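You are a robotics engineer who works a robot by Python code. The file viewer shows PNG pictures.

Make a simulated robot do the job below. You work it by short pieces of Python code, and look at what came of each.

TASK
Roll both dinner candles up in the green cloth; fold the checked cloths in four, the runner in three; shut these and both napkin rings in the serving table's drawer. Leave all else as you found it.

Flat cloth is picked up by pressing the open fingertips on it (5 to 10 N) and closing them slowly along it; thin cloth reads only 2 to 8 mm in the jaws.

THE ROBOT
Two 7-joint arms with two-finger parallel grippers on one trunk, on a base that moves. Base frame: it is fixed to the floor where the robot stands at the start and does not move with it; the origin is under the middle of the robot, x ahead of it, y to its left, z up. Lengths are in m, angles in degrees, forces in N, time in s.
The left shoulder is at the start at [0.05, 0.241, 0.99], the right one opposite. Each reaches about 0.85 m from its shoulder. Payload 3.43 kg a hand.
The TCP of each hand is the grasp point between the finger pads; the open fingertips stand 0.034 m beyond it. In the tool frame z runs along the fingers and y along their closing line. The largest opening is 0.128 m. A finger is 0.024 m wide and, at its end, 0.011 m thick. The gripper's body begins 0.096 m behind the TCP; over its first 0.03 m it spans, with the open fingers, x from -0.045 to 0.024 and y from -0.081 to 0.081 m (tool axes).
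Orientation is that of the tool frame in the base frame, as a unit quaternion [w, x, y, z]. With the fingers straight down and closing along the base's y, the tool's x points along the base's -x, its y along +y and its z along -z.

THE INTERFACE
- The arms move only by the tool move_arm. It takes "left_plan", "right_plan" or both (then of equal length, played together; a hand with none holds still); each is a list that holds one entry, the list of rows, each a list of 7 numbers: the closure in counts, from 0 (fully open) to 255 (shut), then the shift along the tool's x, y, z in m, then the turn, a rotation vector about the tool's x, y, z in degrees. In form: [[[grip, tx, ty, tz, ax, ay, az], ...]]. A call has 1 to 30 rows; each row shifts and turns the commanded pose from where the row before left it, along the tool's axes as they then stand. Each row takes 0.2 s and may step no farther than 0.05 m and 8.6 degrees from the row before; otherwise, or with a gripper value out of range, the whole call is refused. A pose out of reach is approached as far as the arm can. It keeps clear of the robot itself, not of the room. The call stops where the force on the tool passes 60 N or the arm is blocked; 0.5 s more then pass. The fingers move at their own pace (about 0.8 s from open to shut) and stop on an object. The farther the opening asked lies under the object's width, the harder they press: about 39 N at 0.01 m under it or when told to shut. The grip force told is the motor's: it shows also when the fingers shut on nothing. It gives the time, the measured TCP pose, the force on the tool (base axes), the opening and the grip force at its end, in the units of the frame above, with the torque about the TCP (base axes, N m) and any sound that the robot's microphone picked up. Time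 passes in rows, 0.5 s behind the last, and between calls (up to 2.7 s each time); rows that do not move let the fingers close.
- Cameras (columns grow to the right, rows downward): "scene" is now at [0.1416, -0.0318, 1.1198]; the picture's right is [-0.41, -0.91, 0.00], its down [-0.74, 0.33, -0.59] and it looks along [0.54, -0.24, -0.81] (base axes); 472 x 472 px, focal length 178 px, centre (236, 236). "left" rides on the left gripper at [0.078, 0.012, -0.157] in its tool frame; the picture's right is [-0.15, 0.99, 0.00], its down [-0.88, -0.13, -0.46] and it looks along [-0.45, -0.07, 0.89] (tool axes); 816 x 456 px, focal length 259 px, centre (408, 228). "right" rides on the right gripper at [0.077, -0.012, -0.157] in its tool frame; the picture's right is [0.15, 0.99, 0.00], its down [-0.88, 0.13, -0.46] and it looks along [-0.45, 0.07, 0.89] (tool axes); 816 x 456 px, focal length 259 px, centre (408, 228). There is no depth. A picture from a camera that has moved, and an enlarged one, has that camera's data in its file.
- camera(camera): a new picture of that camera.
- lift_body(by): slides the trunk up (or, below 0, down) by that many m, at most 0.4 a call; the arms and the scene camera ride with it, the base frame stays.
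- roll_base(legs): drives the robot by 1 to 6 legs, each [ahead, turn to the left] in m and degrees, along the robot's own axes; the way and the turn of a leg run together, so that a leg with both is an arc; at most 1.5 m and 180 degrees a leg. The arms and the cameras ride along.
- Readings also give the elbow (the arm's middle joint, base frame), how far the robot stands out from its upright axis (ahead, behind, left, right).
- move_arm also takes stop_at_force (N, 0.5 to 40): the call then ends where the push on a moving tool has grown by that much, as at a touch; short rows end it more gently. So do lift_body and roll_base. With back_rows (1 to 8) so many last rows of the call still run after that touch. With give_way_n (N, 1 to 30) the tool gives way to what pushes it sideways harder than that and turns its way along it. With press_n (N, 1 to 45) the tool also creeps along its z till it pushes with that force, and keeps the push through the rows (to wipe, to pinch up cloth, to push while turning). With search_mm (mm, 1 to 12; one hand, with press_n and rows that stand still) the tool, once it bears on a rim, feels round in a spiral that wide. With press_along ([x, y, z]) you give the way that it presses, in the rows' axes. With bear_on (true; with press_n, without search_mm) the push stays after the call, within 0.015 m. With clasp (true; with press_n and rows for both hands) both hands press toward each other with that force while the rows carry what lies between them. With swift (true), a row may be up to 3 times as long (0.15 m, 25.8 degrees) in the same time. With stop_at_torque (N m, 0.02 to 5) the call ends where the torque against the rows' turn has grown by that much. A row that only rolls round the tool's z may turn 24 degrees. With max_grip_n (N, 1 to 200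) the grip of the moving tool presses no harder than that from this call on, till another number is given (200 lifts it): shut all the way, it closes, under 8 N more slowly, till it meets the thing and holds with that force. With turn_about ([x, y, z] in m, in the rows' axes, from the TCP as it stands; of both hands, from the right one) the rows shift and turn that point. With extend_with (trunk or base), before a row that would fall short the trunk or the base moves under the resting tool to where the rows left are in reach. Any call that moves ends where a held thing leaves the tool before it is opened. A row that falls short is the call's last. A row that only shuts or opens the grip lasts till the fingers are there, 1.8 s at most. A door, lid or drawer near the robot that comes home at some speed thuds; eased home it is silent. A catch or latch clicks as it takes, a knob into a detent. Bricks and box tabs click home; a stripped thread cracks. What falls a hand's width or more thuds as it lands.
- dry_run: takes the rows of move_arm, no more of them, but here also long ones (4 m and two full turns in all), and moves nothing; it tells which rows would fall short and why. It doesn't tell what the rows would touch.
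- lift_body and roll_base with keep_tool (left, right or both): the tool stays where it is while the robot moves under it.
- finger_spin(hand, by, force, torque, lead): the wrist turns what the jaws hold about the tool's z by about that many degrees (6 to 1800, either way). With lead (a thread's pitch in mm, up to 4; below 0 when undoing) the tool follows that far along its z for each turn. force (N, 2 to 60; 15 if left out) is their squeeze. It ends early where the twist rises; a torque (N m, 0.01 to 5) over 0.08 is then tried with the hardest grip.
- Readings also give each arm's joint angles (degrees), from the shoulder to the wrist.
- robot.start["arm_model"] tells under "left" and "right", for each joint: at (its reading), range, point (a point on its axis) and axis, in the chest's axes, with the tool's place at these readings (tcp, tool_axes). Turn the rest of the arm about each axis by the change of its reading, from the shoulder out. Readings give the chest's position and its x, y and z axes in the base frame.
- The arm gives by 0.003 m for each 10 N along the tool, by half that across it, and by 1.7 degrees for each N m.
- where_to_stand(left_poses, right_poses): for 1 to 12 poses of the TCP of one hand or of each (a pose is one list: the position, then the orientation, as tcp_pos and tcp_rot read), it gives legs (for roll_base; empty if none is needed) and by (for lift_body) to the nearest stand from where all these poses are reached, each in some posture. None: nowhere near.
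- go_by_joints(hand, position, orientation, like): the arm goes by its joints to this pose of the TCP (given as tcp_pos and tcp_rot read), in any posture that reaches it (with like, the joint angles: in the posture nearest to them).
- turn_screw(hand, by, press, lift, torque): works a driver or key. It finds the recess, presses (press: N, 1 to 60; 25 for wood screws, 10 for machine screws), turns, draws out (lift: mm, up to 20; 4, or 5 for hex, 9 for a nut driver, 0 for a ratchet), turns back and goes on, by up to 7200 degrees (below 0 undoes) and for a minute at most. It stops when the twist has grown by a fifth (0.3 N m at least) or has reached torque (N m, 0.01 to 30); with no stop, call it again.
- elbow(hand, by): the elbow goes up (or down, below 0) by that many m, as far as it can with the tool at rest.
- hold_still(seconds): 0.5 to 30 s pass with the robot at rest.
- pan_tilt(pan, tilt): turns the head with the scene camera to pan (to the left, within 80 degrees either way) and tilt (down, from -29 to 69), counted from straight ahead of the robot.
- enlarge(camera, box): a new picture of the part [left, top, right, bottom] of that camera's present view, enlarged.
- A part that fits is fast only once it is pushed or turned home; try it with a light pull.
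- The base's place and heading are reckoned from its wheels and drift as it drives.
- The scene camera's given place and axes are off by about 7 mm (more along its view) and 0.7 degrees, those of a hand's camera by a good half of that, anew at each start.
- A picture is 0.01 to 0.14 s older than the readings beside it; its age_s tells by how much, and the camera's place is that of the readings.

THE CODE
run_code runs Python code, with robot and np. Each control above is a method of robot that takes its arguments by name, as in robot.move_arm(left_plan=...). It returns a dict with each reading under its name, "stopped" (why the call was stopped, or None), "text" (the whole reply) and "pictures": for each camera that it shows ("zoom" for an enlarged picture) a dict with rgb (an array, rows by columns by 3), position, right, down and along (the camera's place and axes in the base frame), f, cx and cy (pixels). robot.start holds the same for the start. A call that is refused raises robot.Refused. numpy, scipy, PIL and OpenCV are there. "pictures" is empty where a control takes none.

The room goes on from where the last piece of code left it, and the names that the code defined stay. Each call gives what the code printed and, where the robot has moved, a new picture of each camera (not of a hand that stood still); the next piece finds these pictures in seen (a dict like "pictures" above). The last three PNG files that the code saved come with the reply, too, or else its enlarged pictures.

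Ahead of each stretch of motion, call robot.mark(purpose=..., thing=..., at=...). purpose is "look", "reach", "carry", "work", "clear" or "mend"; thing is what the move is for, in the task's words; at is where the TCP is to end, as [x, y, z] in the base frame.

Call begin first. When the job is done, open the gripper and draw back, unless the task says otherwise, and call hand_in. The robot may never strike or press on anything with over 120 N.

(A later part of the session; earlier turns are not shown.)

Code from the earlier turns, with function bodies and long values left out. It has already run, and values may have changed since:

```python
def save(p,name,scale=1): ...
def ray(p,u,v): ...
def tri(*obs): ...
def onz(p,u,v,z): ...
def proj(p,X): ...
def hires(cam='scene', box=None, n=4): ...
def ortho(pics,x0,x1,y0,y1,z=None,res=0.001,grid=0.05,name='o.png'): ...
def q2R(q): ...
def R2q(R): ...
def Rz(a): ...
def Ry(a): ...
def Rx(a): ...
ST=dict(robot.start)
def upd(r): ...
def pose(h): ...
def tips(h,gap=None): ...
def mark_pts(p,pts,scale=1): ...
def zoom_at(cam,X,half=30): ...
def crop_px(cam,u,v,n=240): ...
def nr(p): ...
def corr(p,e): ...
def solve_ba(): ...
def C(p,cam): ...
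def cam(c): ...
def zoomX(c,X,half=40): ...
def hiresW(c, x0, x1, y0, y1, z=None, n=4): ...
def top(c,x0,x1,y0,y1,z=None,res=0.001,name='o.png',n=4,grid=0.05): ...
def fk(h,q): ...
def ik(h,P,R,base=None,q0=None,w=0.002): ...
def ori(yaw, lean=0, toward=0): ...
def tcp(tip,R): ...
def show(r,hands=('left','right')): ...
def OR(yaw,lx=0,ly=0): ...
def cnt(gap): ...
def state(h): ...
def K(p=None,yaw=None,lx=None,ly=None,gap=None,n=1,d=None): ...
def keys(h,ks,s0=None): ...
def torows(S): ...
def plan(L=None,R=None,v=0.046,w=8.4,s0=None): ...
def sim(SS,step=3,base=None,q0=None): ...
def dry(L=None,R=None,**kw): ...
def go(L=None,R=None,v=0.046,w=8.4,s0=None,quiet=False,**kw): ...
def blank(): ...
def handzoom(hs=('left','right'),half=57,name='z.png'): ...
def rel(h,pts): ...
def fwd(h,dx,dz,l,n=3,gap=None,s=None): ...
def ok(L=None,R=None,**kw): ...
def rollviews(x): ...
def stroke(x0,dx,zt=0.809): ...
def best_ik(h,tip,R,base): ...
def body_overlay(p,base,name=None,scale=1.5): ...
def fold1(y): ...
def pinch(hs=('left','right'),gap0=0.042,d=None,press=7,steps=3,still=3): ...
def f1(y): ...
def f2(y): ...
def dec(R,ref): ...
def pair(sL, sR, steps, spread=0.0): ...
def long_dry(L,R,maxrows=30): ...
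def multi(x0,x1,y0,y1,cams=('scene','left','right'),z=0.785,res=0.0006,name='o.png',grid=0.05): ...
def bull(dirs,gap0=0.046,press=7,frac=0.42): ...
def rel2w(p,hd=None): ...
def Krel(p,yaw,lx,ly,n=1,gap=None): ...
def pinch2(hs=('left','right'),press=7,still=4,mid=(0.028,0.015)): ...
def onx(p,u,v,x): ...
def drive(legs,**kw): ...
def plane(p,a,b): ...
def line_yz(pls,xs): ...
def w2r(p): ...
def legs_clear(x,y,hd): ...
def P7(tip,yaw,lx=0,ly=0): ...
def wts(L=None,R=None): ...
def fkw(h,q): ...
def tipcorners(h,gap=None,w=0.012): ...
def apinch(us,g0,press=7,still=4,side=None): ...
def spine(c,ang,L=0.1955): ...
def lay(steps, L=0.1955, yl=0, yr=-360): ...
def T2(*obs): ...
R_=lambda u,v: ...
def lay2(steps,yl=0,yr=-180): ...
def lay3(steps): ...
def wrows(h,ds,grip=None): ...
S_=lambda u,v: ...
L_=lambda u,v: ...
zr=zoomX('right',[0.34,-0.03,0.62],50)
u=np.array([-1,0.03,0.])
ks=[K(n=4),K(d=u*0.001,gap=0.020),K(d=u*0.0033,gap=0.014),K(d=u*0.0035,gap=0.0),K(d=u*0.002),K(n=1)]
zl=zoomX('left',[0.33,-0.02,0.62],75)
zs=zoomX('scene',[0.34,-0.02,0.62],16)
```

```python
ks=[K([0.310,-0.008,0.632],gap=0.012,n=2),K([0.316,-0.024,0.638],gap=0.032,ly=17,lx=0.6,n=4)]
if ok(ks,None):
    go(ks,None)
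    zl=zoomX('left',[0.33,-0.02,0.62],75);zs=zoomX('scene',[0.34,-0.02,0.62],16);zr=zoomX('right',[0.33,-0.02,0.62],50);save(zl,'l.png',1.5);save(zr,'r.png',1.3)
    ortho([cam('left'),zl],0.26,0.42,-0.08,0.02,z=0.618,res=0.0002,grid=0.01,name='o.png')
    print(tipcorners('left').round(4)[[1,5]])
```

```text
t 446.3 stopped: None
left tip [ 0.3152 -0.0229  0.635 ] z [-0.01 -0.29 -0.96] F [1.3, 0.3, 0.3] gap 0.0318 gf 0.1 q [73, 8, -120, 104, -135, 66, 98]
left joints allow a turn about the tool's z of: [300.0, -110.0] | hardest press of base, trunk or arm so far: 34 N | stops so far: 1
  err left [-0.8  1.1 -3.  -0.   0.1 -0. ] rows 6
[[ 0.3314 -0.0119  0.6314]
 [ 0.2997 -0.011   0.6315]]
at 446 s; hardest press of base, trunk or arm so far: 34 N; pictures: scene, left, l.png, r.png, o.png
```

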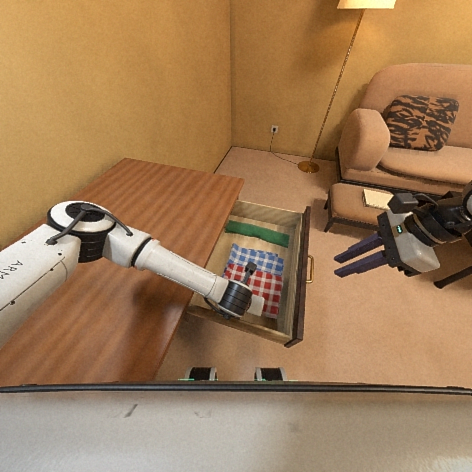

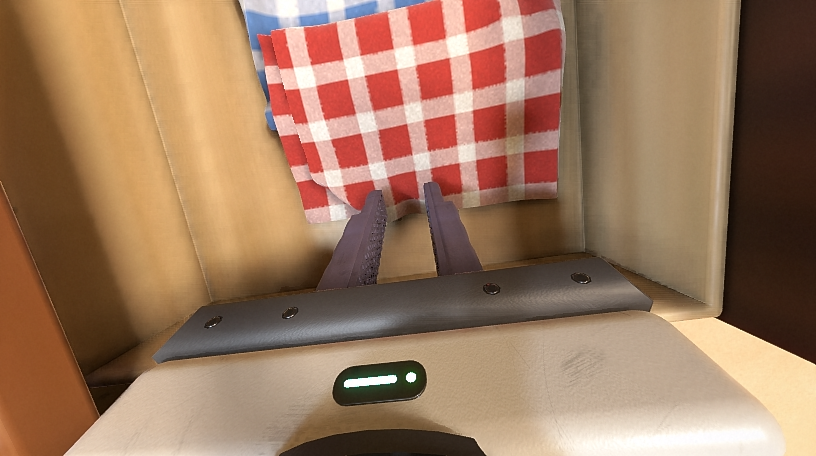

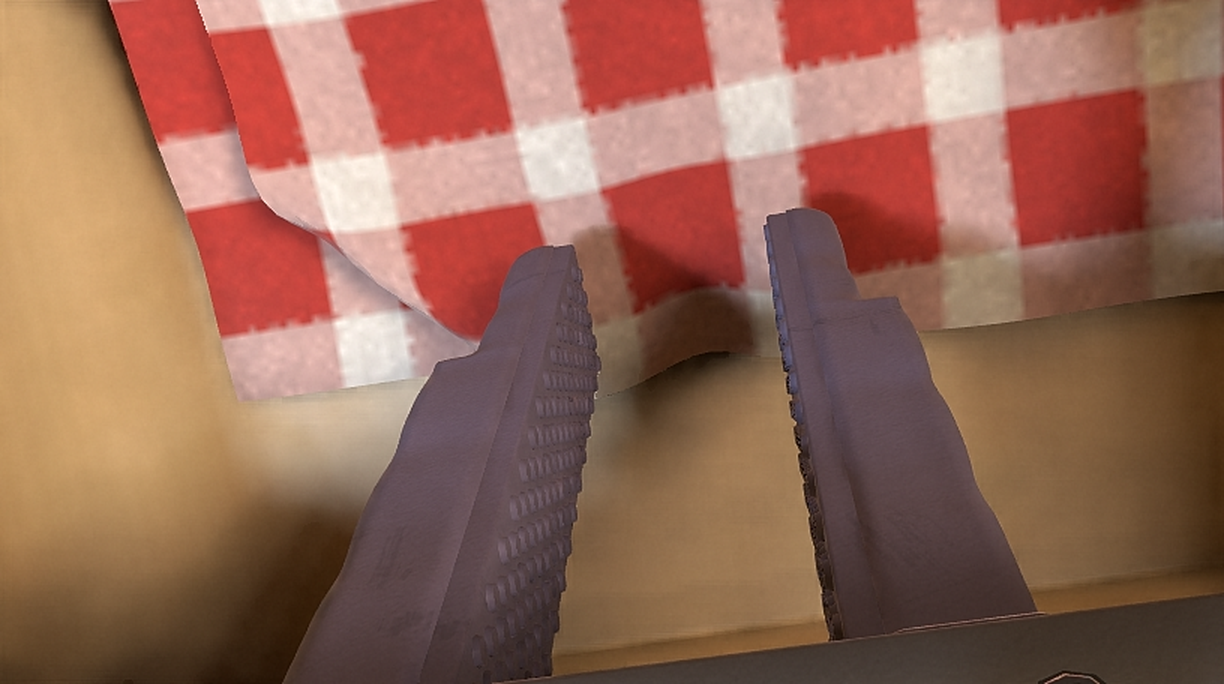

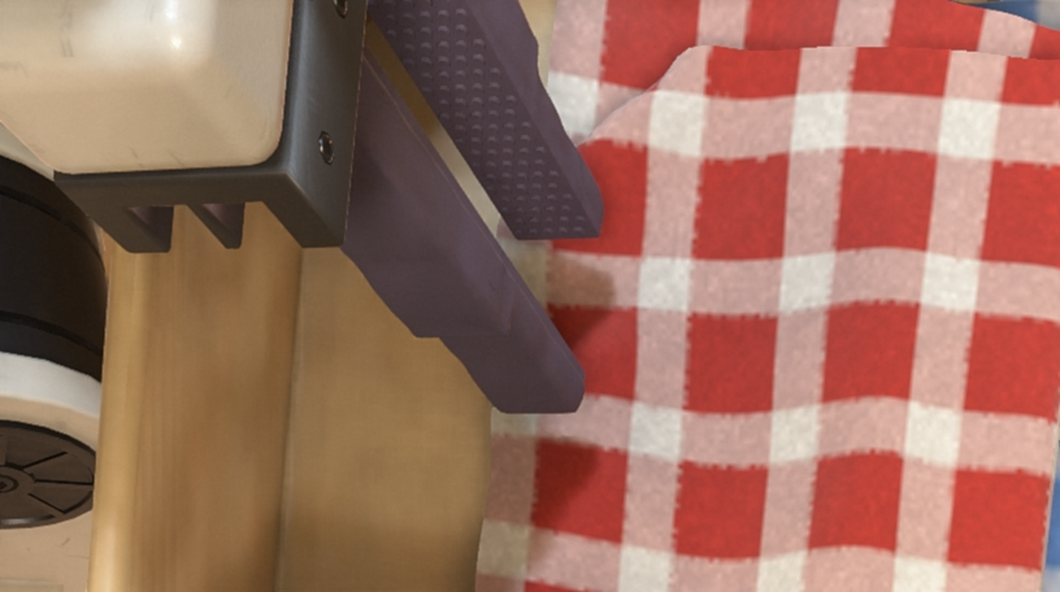

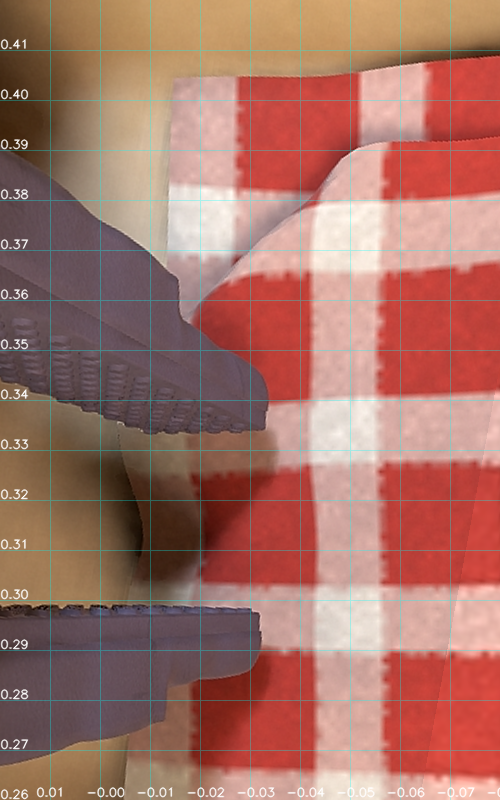

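```python
go([K([0.310,-0.0235,0.622],n=3)],None,quiet=True)
u=np.array([-1,0.03,0.])
ks=[K(n=4),K(d=u*0.001,gap=0.026),K(d=u*0.003,gap=0.020),K(d=u*0.003,gap=0.014),K(d=u*0.003,gap=0.0),K(d=u*0.002),K(n=1)]
r=go(ks,None,press_n=6)
zl=zoomX('left',[0.32,-0.02,0.62],75);save(zl,'l.png',1.5);save(zoomX('right',[0.32,-0.02,0.62],50),'r.png',1.3)
```

```text
t 449.6 stopped: None
left tip [ 0.298  -0.0267  0.6161] z [-0.01 -0.29 -0.96] F [3.7, 0.1, 8.8] gap 0.0022 gf 39.1 q [71, 4, -121, 99, -136, 65, 99]
left joints allow a turn about the tool's z of: [290.0, -110.0] | hardest press of base, trunk or arm so far: 34 N | stops so far: 1
  err left [-0.  -3.  -5.9  0.   0.1  0.1] rows 10
at 450 s; hardest press of base, trunk or arm so far: 34 N; pictures: scene, left, l.png, r.png
```

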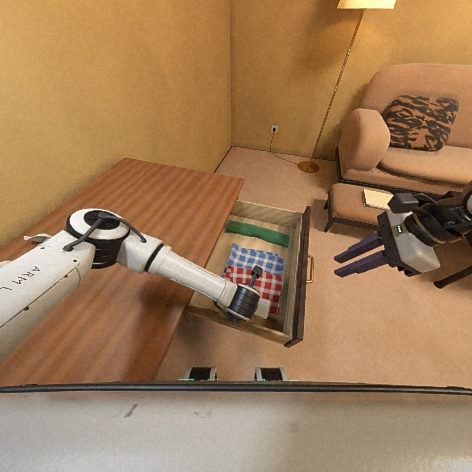

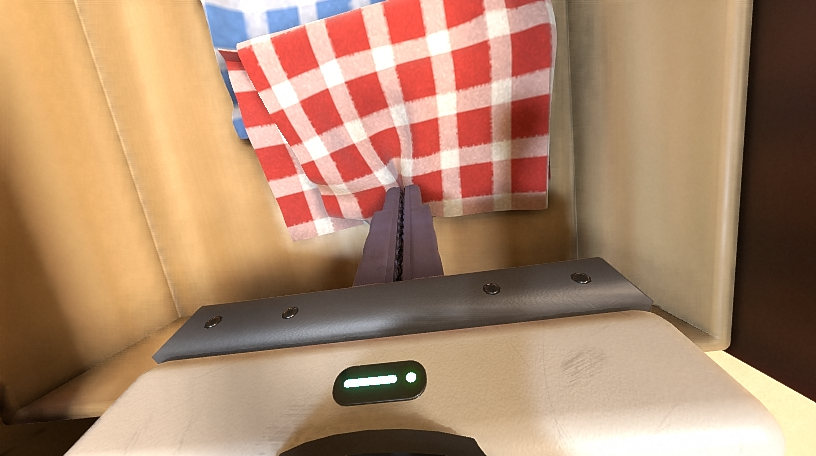

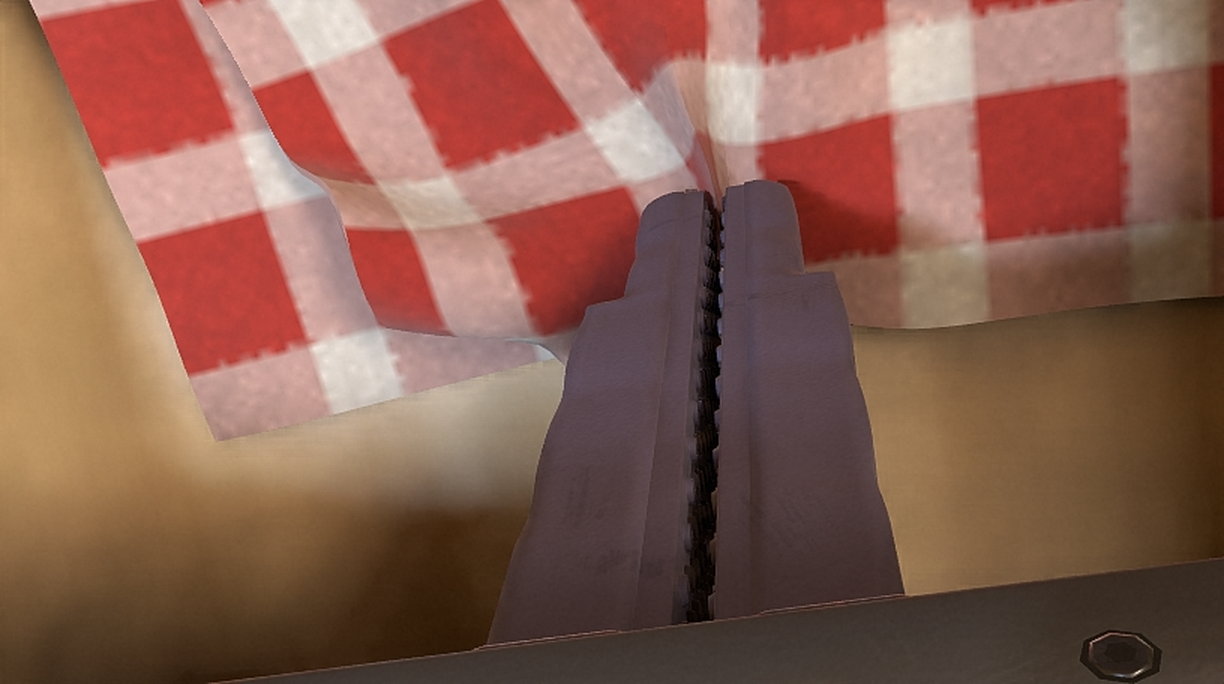

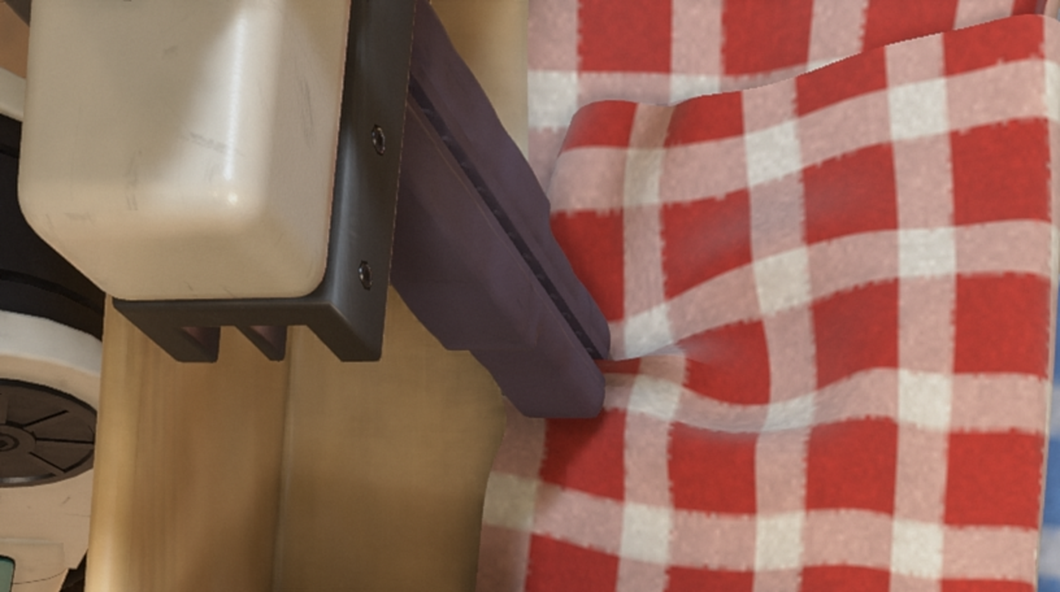

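```python
ks=[K(d=[0,0,0.012],n=2),K(d=[-0.006,-0.006,0.04],n=3)]
if ok(ks,None):
    go(ks,None)
    save(zoomX('left',[0.33,-0.03,0.65],110),'l.png',1.5);save(zoomX('right',[0.32,-0.03,0.65],60),'r.png',1.3)
```

```text
t 451.1 stopped: None
left tip [ 0.2919 -0.032   0.6654] z [-0.01 -0.29 -0.96] F [0.3, -0.1, -1.2] gap 0.0022 gf 39.0 q [76, 4, -116, 104, -130, 69, 97]
left joints allow a turn about the tool's z of: [140.0, -110.0] | hardest press of base, trunk or arm so far: 34 N | stops so far: 1
  err left [-0.1  0.7 -2.7  0.  -0.  -0.2] rows 5
at 451 s; hardest press of base, trunk or arm so far: 34 N; pictures: scene, left, l.png, r.png
```

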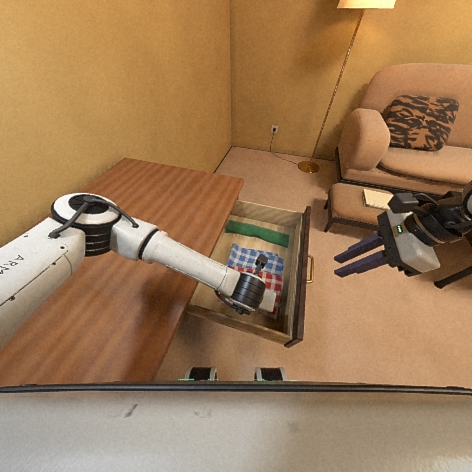

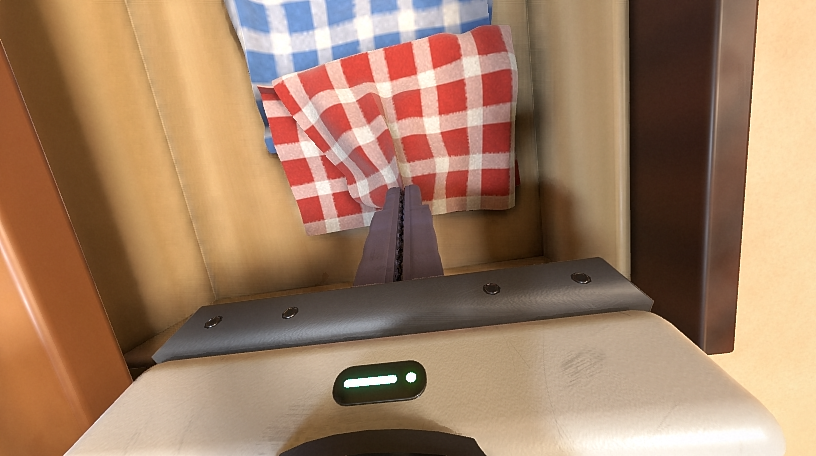

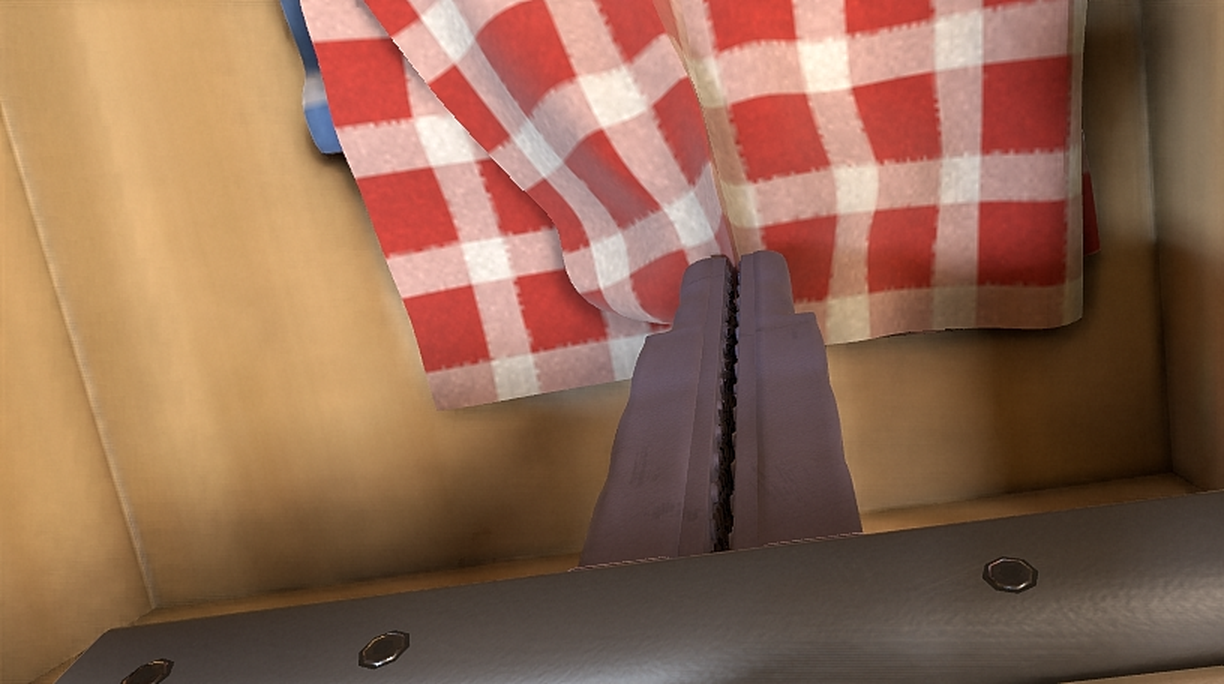

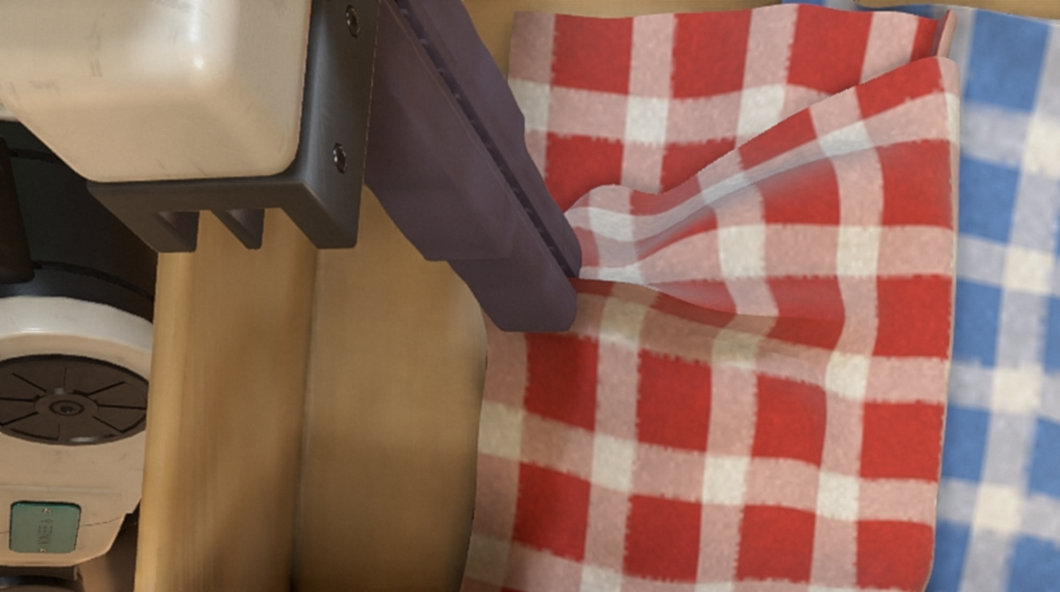

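```python
ks=[K([0.275,-0.036,0.672],lx=6,ly=2,n=3),K([0.262,-0.036,0.664],lx=10,ly=-6,n=3)]
if ok(ks,None):
    go(ks,None)
    save(zoomX('left',[0.31,-0.03,0.64],110),'l.png',1.4);save(zoomX('right',[0.30,-0.03,0.64],60),'r.png',1.2);save(zoomX('scene',[0.30,-0.03,0.63],24),'s.png',1.8)
```

```text
t 452.8 stopped: None
left tip [ 0.2614 -0.036   0.6645] z [-0.18  0.1  -0.98] F [0.6, 0.2, -1.4] gap 0.0022 gf 39.4 q [73, 4, -106, 83, -96, 64, 63]
left joints allow a turn about the tool's z of: [230.0, -110.0] | hardest press of base, trunk or arm so far: 34 N | stops so far: 1
  err left [-0.6 -0.   0.5 -0.1  0.4  0.2] rows 6
at 453 s; hardest press of base, trunk or arm so far: 34 N; pictures: scene, left, l.png, r.png, s.png
```

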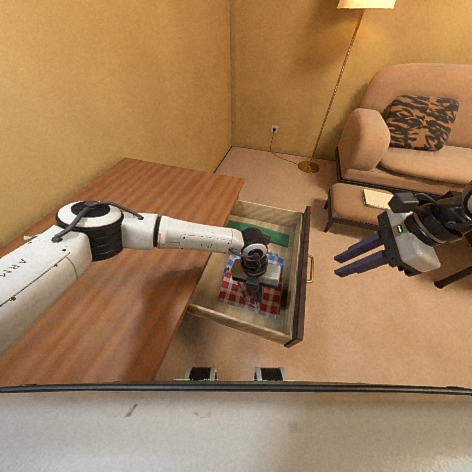

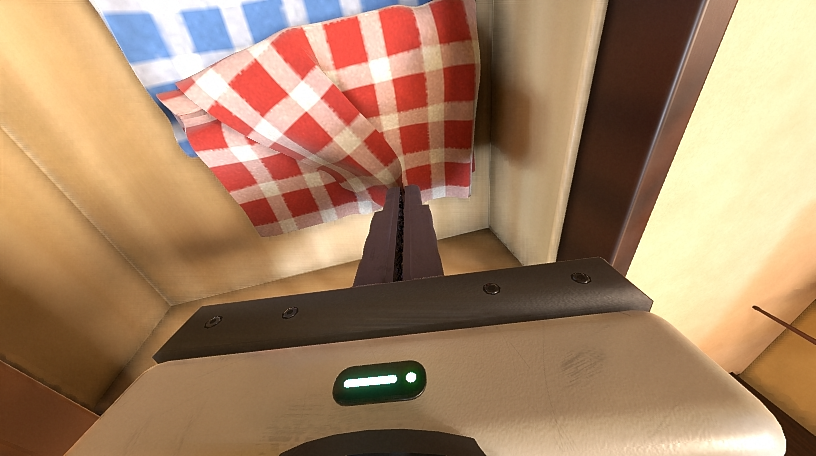

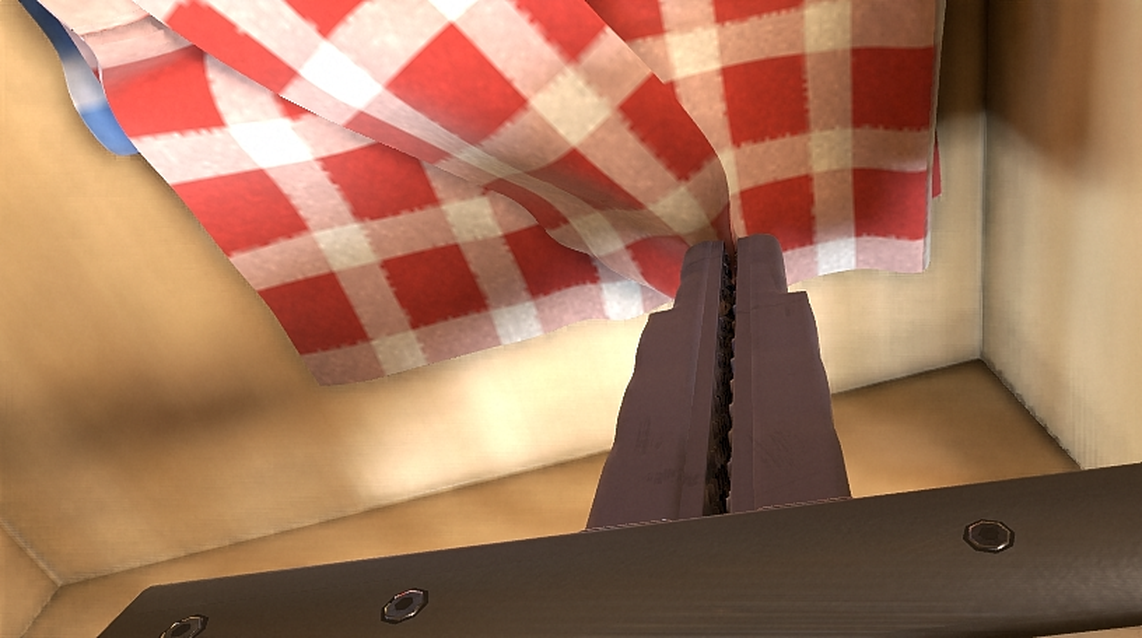

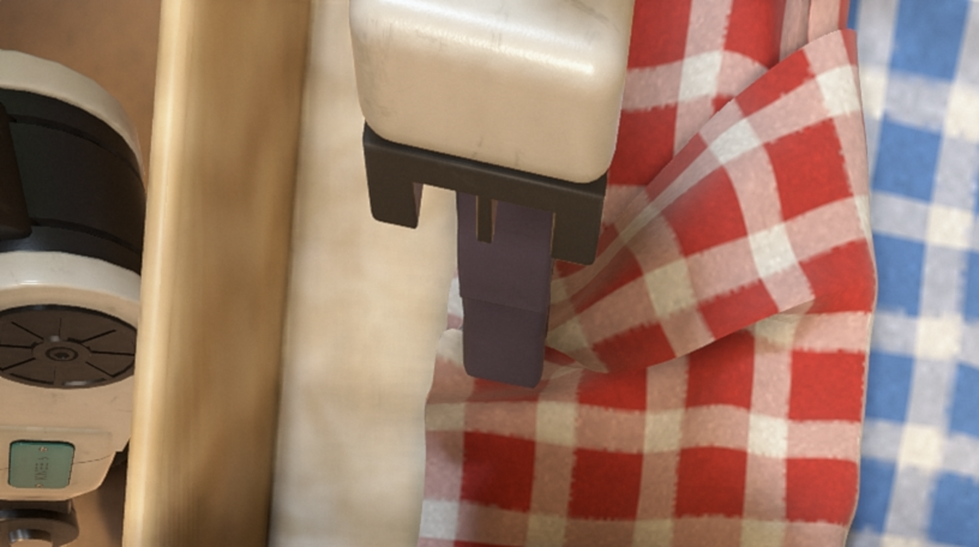

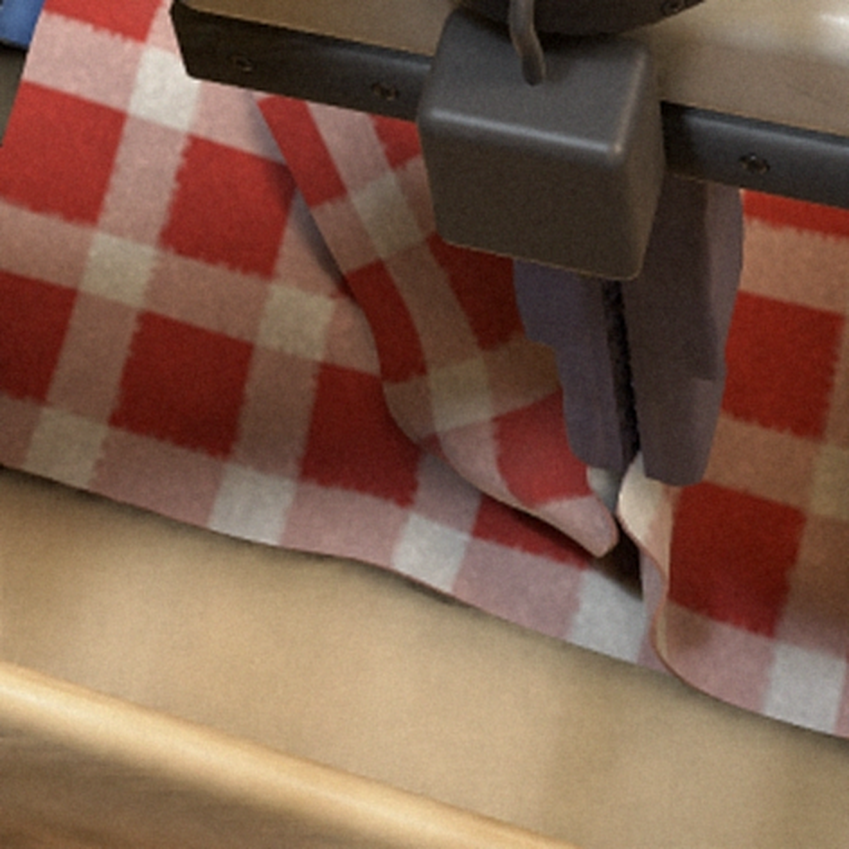

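```python
ks=[K([0.262,-0.052,0.70],lx=2,ly=-8,n=3)]
if ok(ks,None):
    go(ks,None)
    save(zoomX('left',[0.30,-0.05,0.66],110),'l.png',1.4);save(zoomX('scene',[0.30,-0.05,0.65],26),'s.png',1.8)
```

```text
t 453.9 stopped: None
left tip [ 0.262  -0.0525  0.7003] z [-0.03  0.14 -0.99] F [0.1, -0.9, -1.6] gap 0.0022 gf 39.2 q [78, -4, -105, 75, -90, 75, 63]
left joints allow a turn about the tool's z of: [230.0, -110.0] | hardest press of base, trunk or arm so far: 34 N | stops so far: 1
  err left [-0.  -0.5  0.3  0.  -0.4 -0.1] rows 3
at 454 s; hardest press of base, trunk or arm so far: 34 N; pictures: scene, left, l.png, s.png
```

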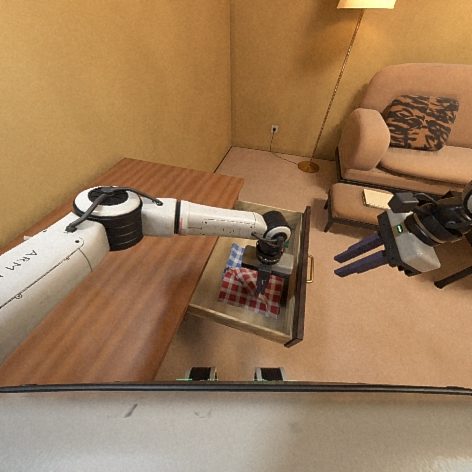

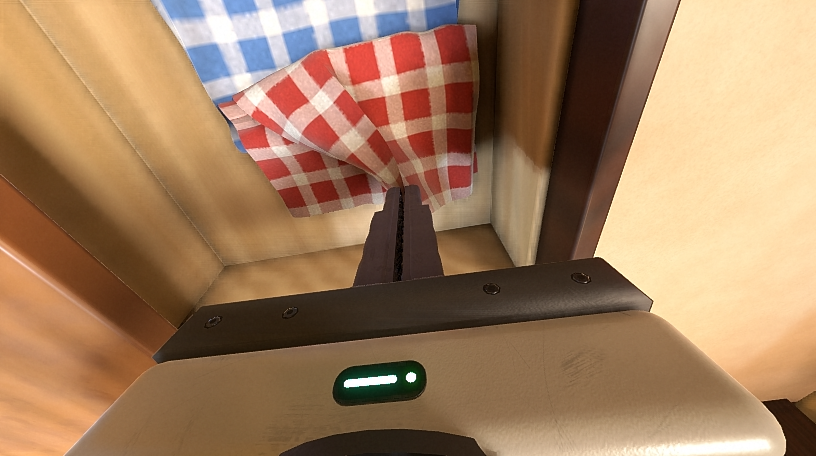

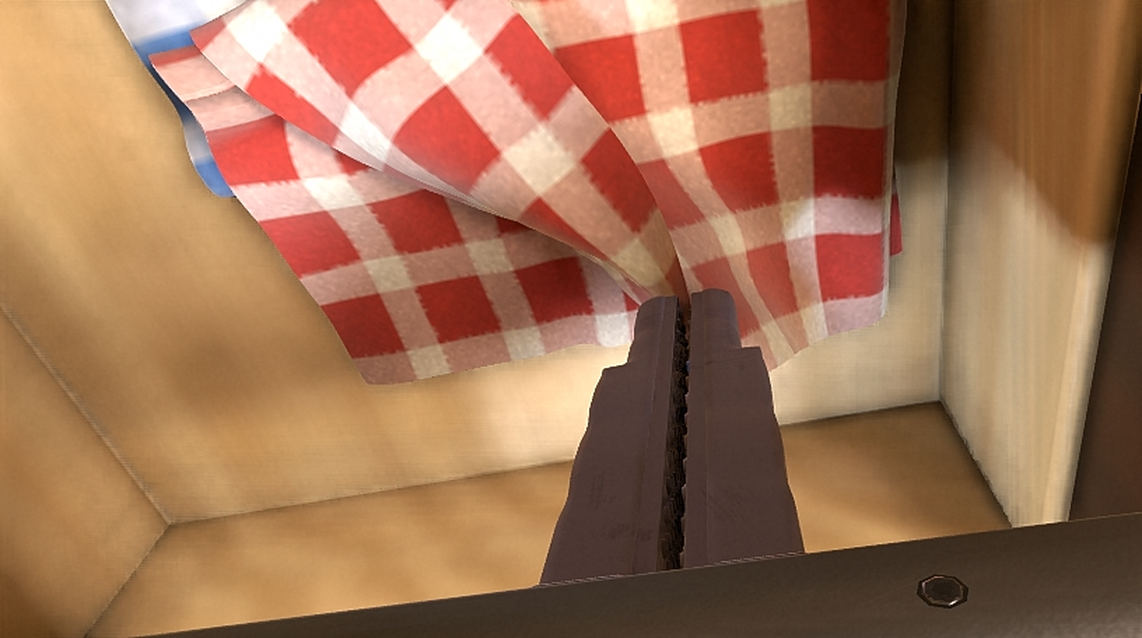

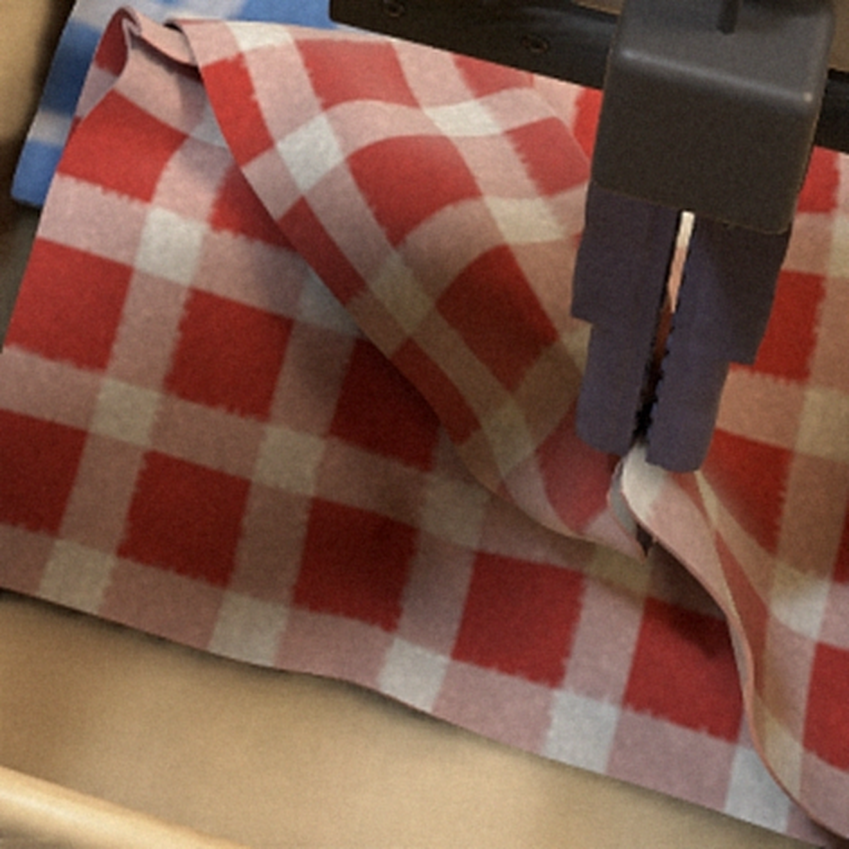

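```python
ks=[K([0.283,-0.036,0.678],lx=-4,ly=4,n=3),K([0.300,-0.029,0.648],lx=-4,ly=14,n=3),K([0.301,-0.026,0.622],lx=0.6,ly=17,n=3)]
if ok(ks,None):
    go(ks,None)
    save(zoomX('left',[0.33,-0.04,0.62],100),'l.png',1.4);save(zoomX('right',[0.32,-0.04,0.62],60),'r.png',1.2)
```

```text
t 456.3 stopped: None
left tip [ 0.3011 -0.0251  0.6214] z [-0.01 -0.29 -0.96] F [0.2, -1.0, 1.2] gap 0.0022 gf 39.1 q [75, 2, -124, 100, -134, 62, 102]
left joints allow a turn about the tool's z of: [290.0, -110.0] | hardest press of base, trunk or arm so far: 34 N | stops so far: 1
  err left [ 0.1  0.9 -0.6  0.1  0.1 -0. ] rows 9
at 456 s; hardest press of base, trunk or arm so far: 34 N; pictures: scene, left, l.png, r.png
```

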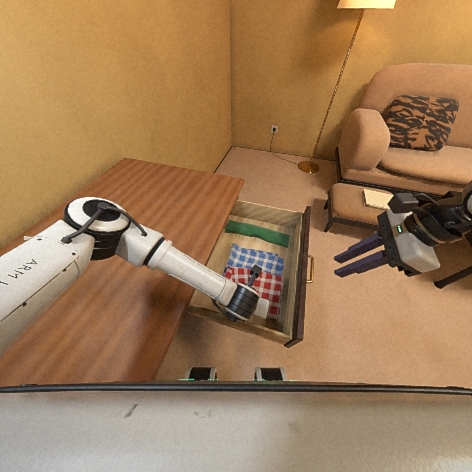

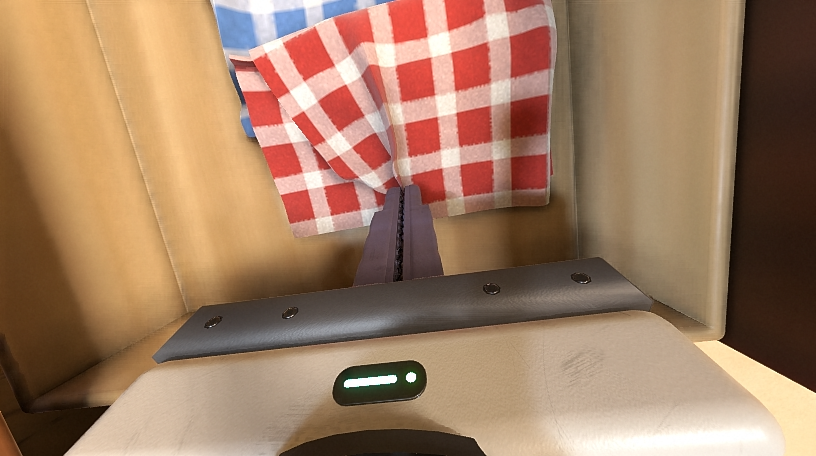

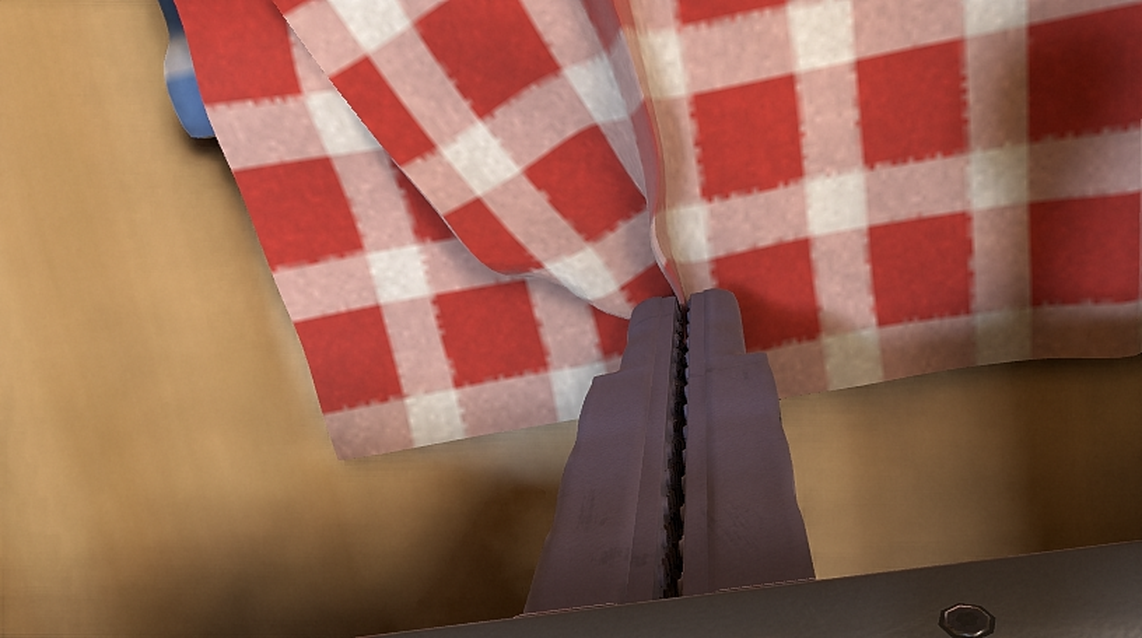

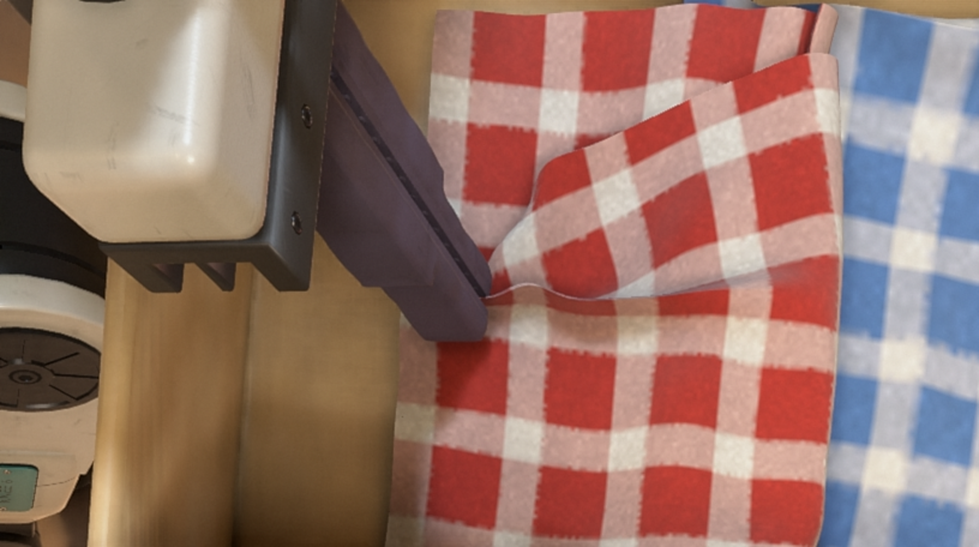

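```python
ks=[K([0.292,-0.028,0.655],lx=0,ly=10,n=3),K([0.278,-0.040,0.703],lx=0,ly=-4,n=3)]
if ok(ks,None):
    go(ks,None)
    zl=zoomX('left',[0.30,-0.05,0.66],110);zs=zoomX('scene',[0.30,-0.05,0.65],26);save(zl,'l.png',1.4);save(zs,'s.png',1.8)
```

```text
t 458.1 stopped: None
left tip [ 0.2775 -0.0406  0.7036] z [ 0.    0.07 -1.  ] F [0.8, -0.5, -1.3] gap 0.0022 gf 38.9 q [82, -1, -109, 85, -93, 72, 70]
left joints allow a turn about the tool's z of: [240.0, -100.0] | hardest press of base, trunk or arm so far: 34 N | stops so far: 1
  err left [-0.5 -0.6  0.6 -0.1 -0.2 -0. ] rows 6
at 459 s; hardest press of base, trunk or arm so far: 34 N; pictures: scene, left, l.png, s.png
```

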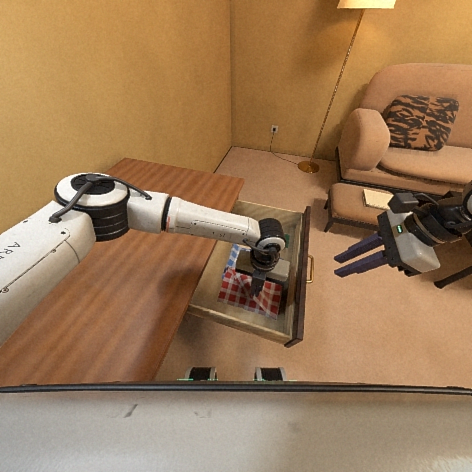

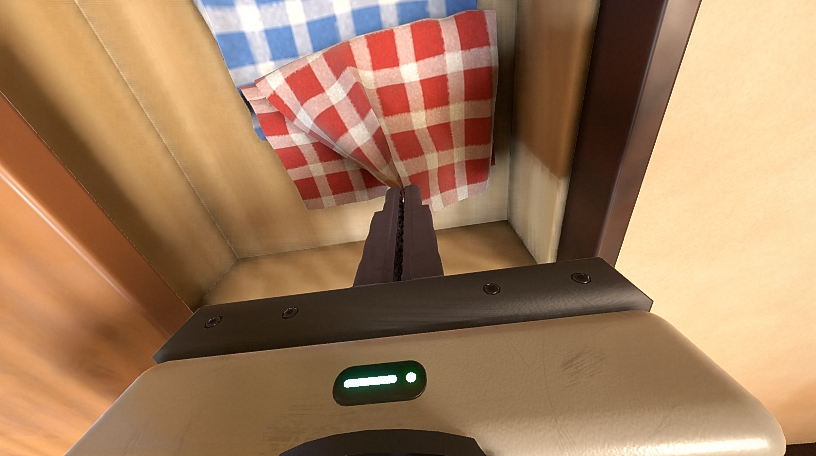

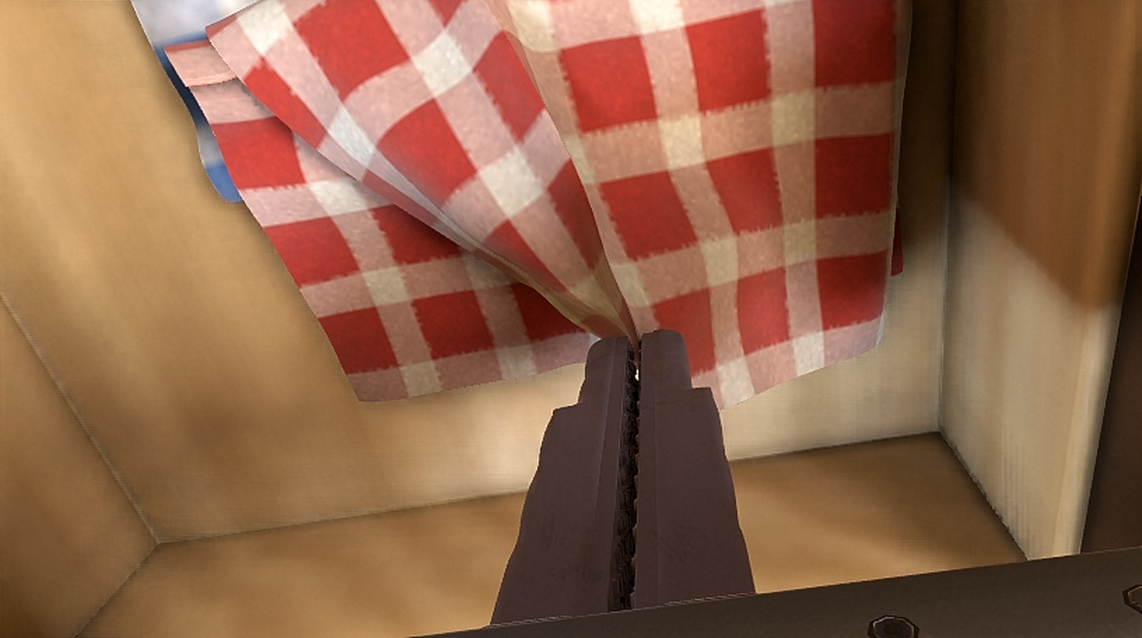

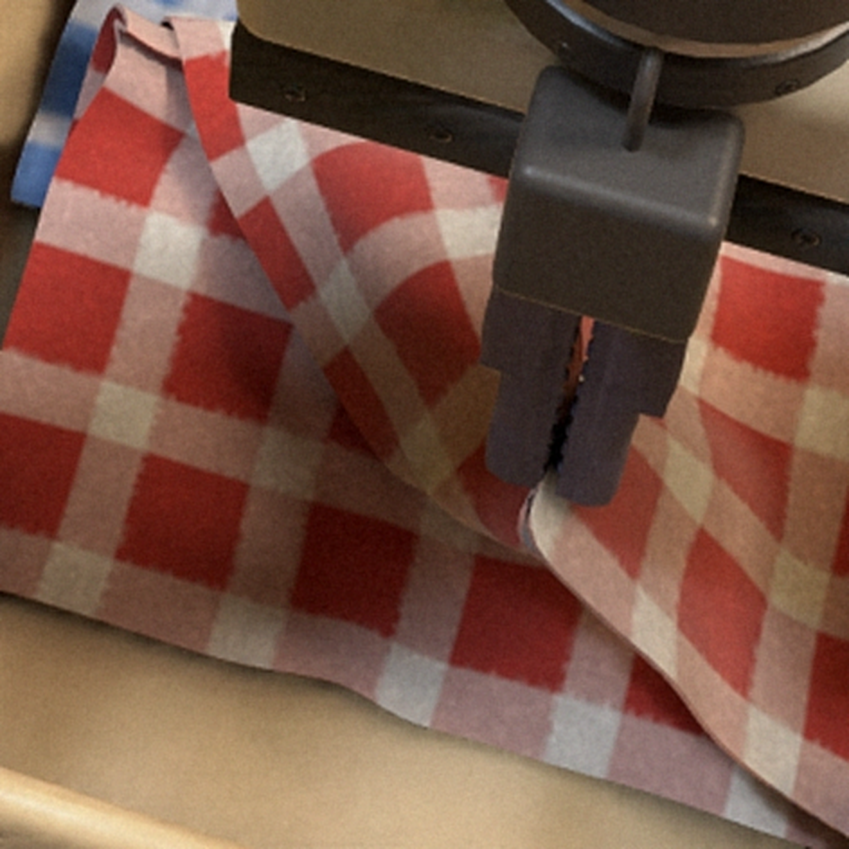

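```python
ks=[K([0.272,-0.048,0.672],yaw=98,lx=2,ly=-2,n=3),K([0.250,-0.080,0.655],yaw=116,lx=4,ly=0,n=3),K([0.232,-0.108,0.652],yaw=132,lx=4,ly=0,n=3)]
if ok(ks,None):
    go(ks,None)
    zl=zoomX('left',[0.29,-0.07,0.63],130);zs=zoomX('scene',[0.29,-0.07,0.63],30);save(zl,'l.png',1.4);save(zs,'s.png',1.8)
```

```text
t 460.8 stopped: None
left tip [ 0.232  -0.1076  0.6516] z [-0.08 -0.   -1.  ] F [0.4, -0.3, -0.7] gap 0.0022 gf 38.8 q [72, -11, -108, 61, -96, 65, 102]
left joints allow a turn about the tool's z of: [270.0, -70.0] | hardest press of base, trunk or arm so far: 34 N | stops so far: 1
  err left [ 0.   0.4 -0.4  0.2  0.5  0. ] rows 9
at 461 s; hardest press of base, trunk or arm so far: 34 N; pictures: scene, left, l.png, s.png
```

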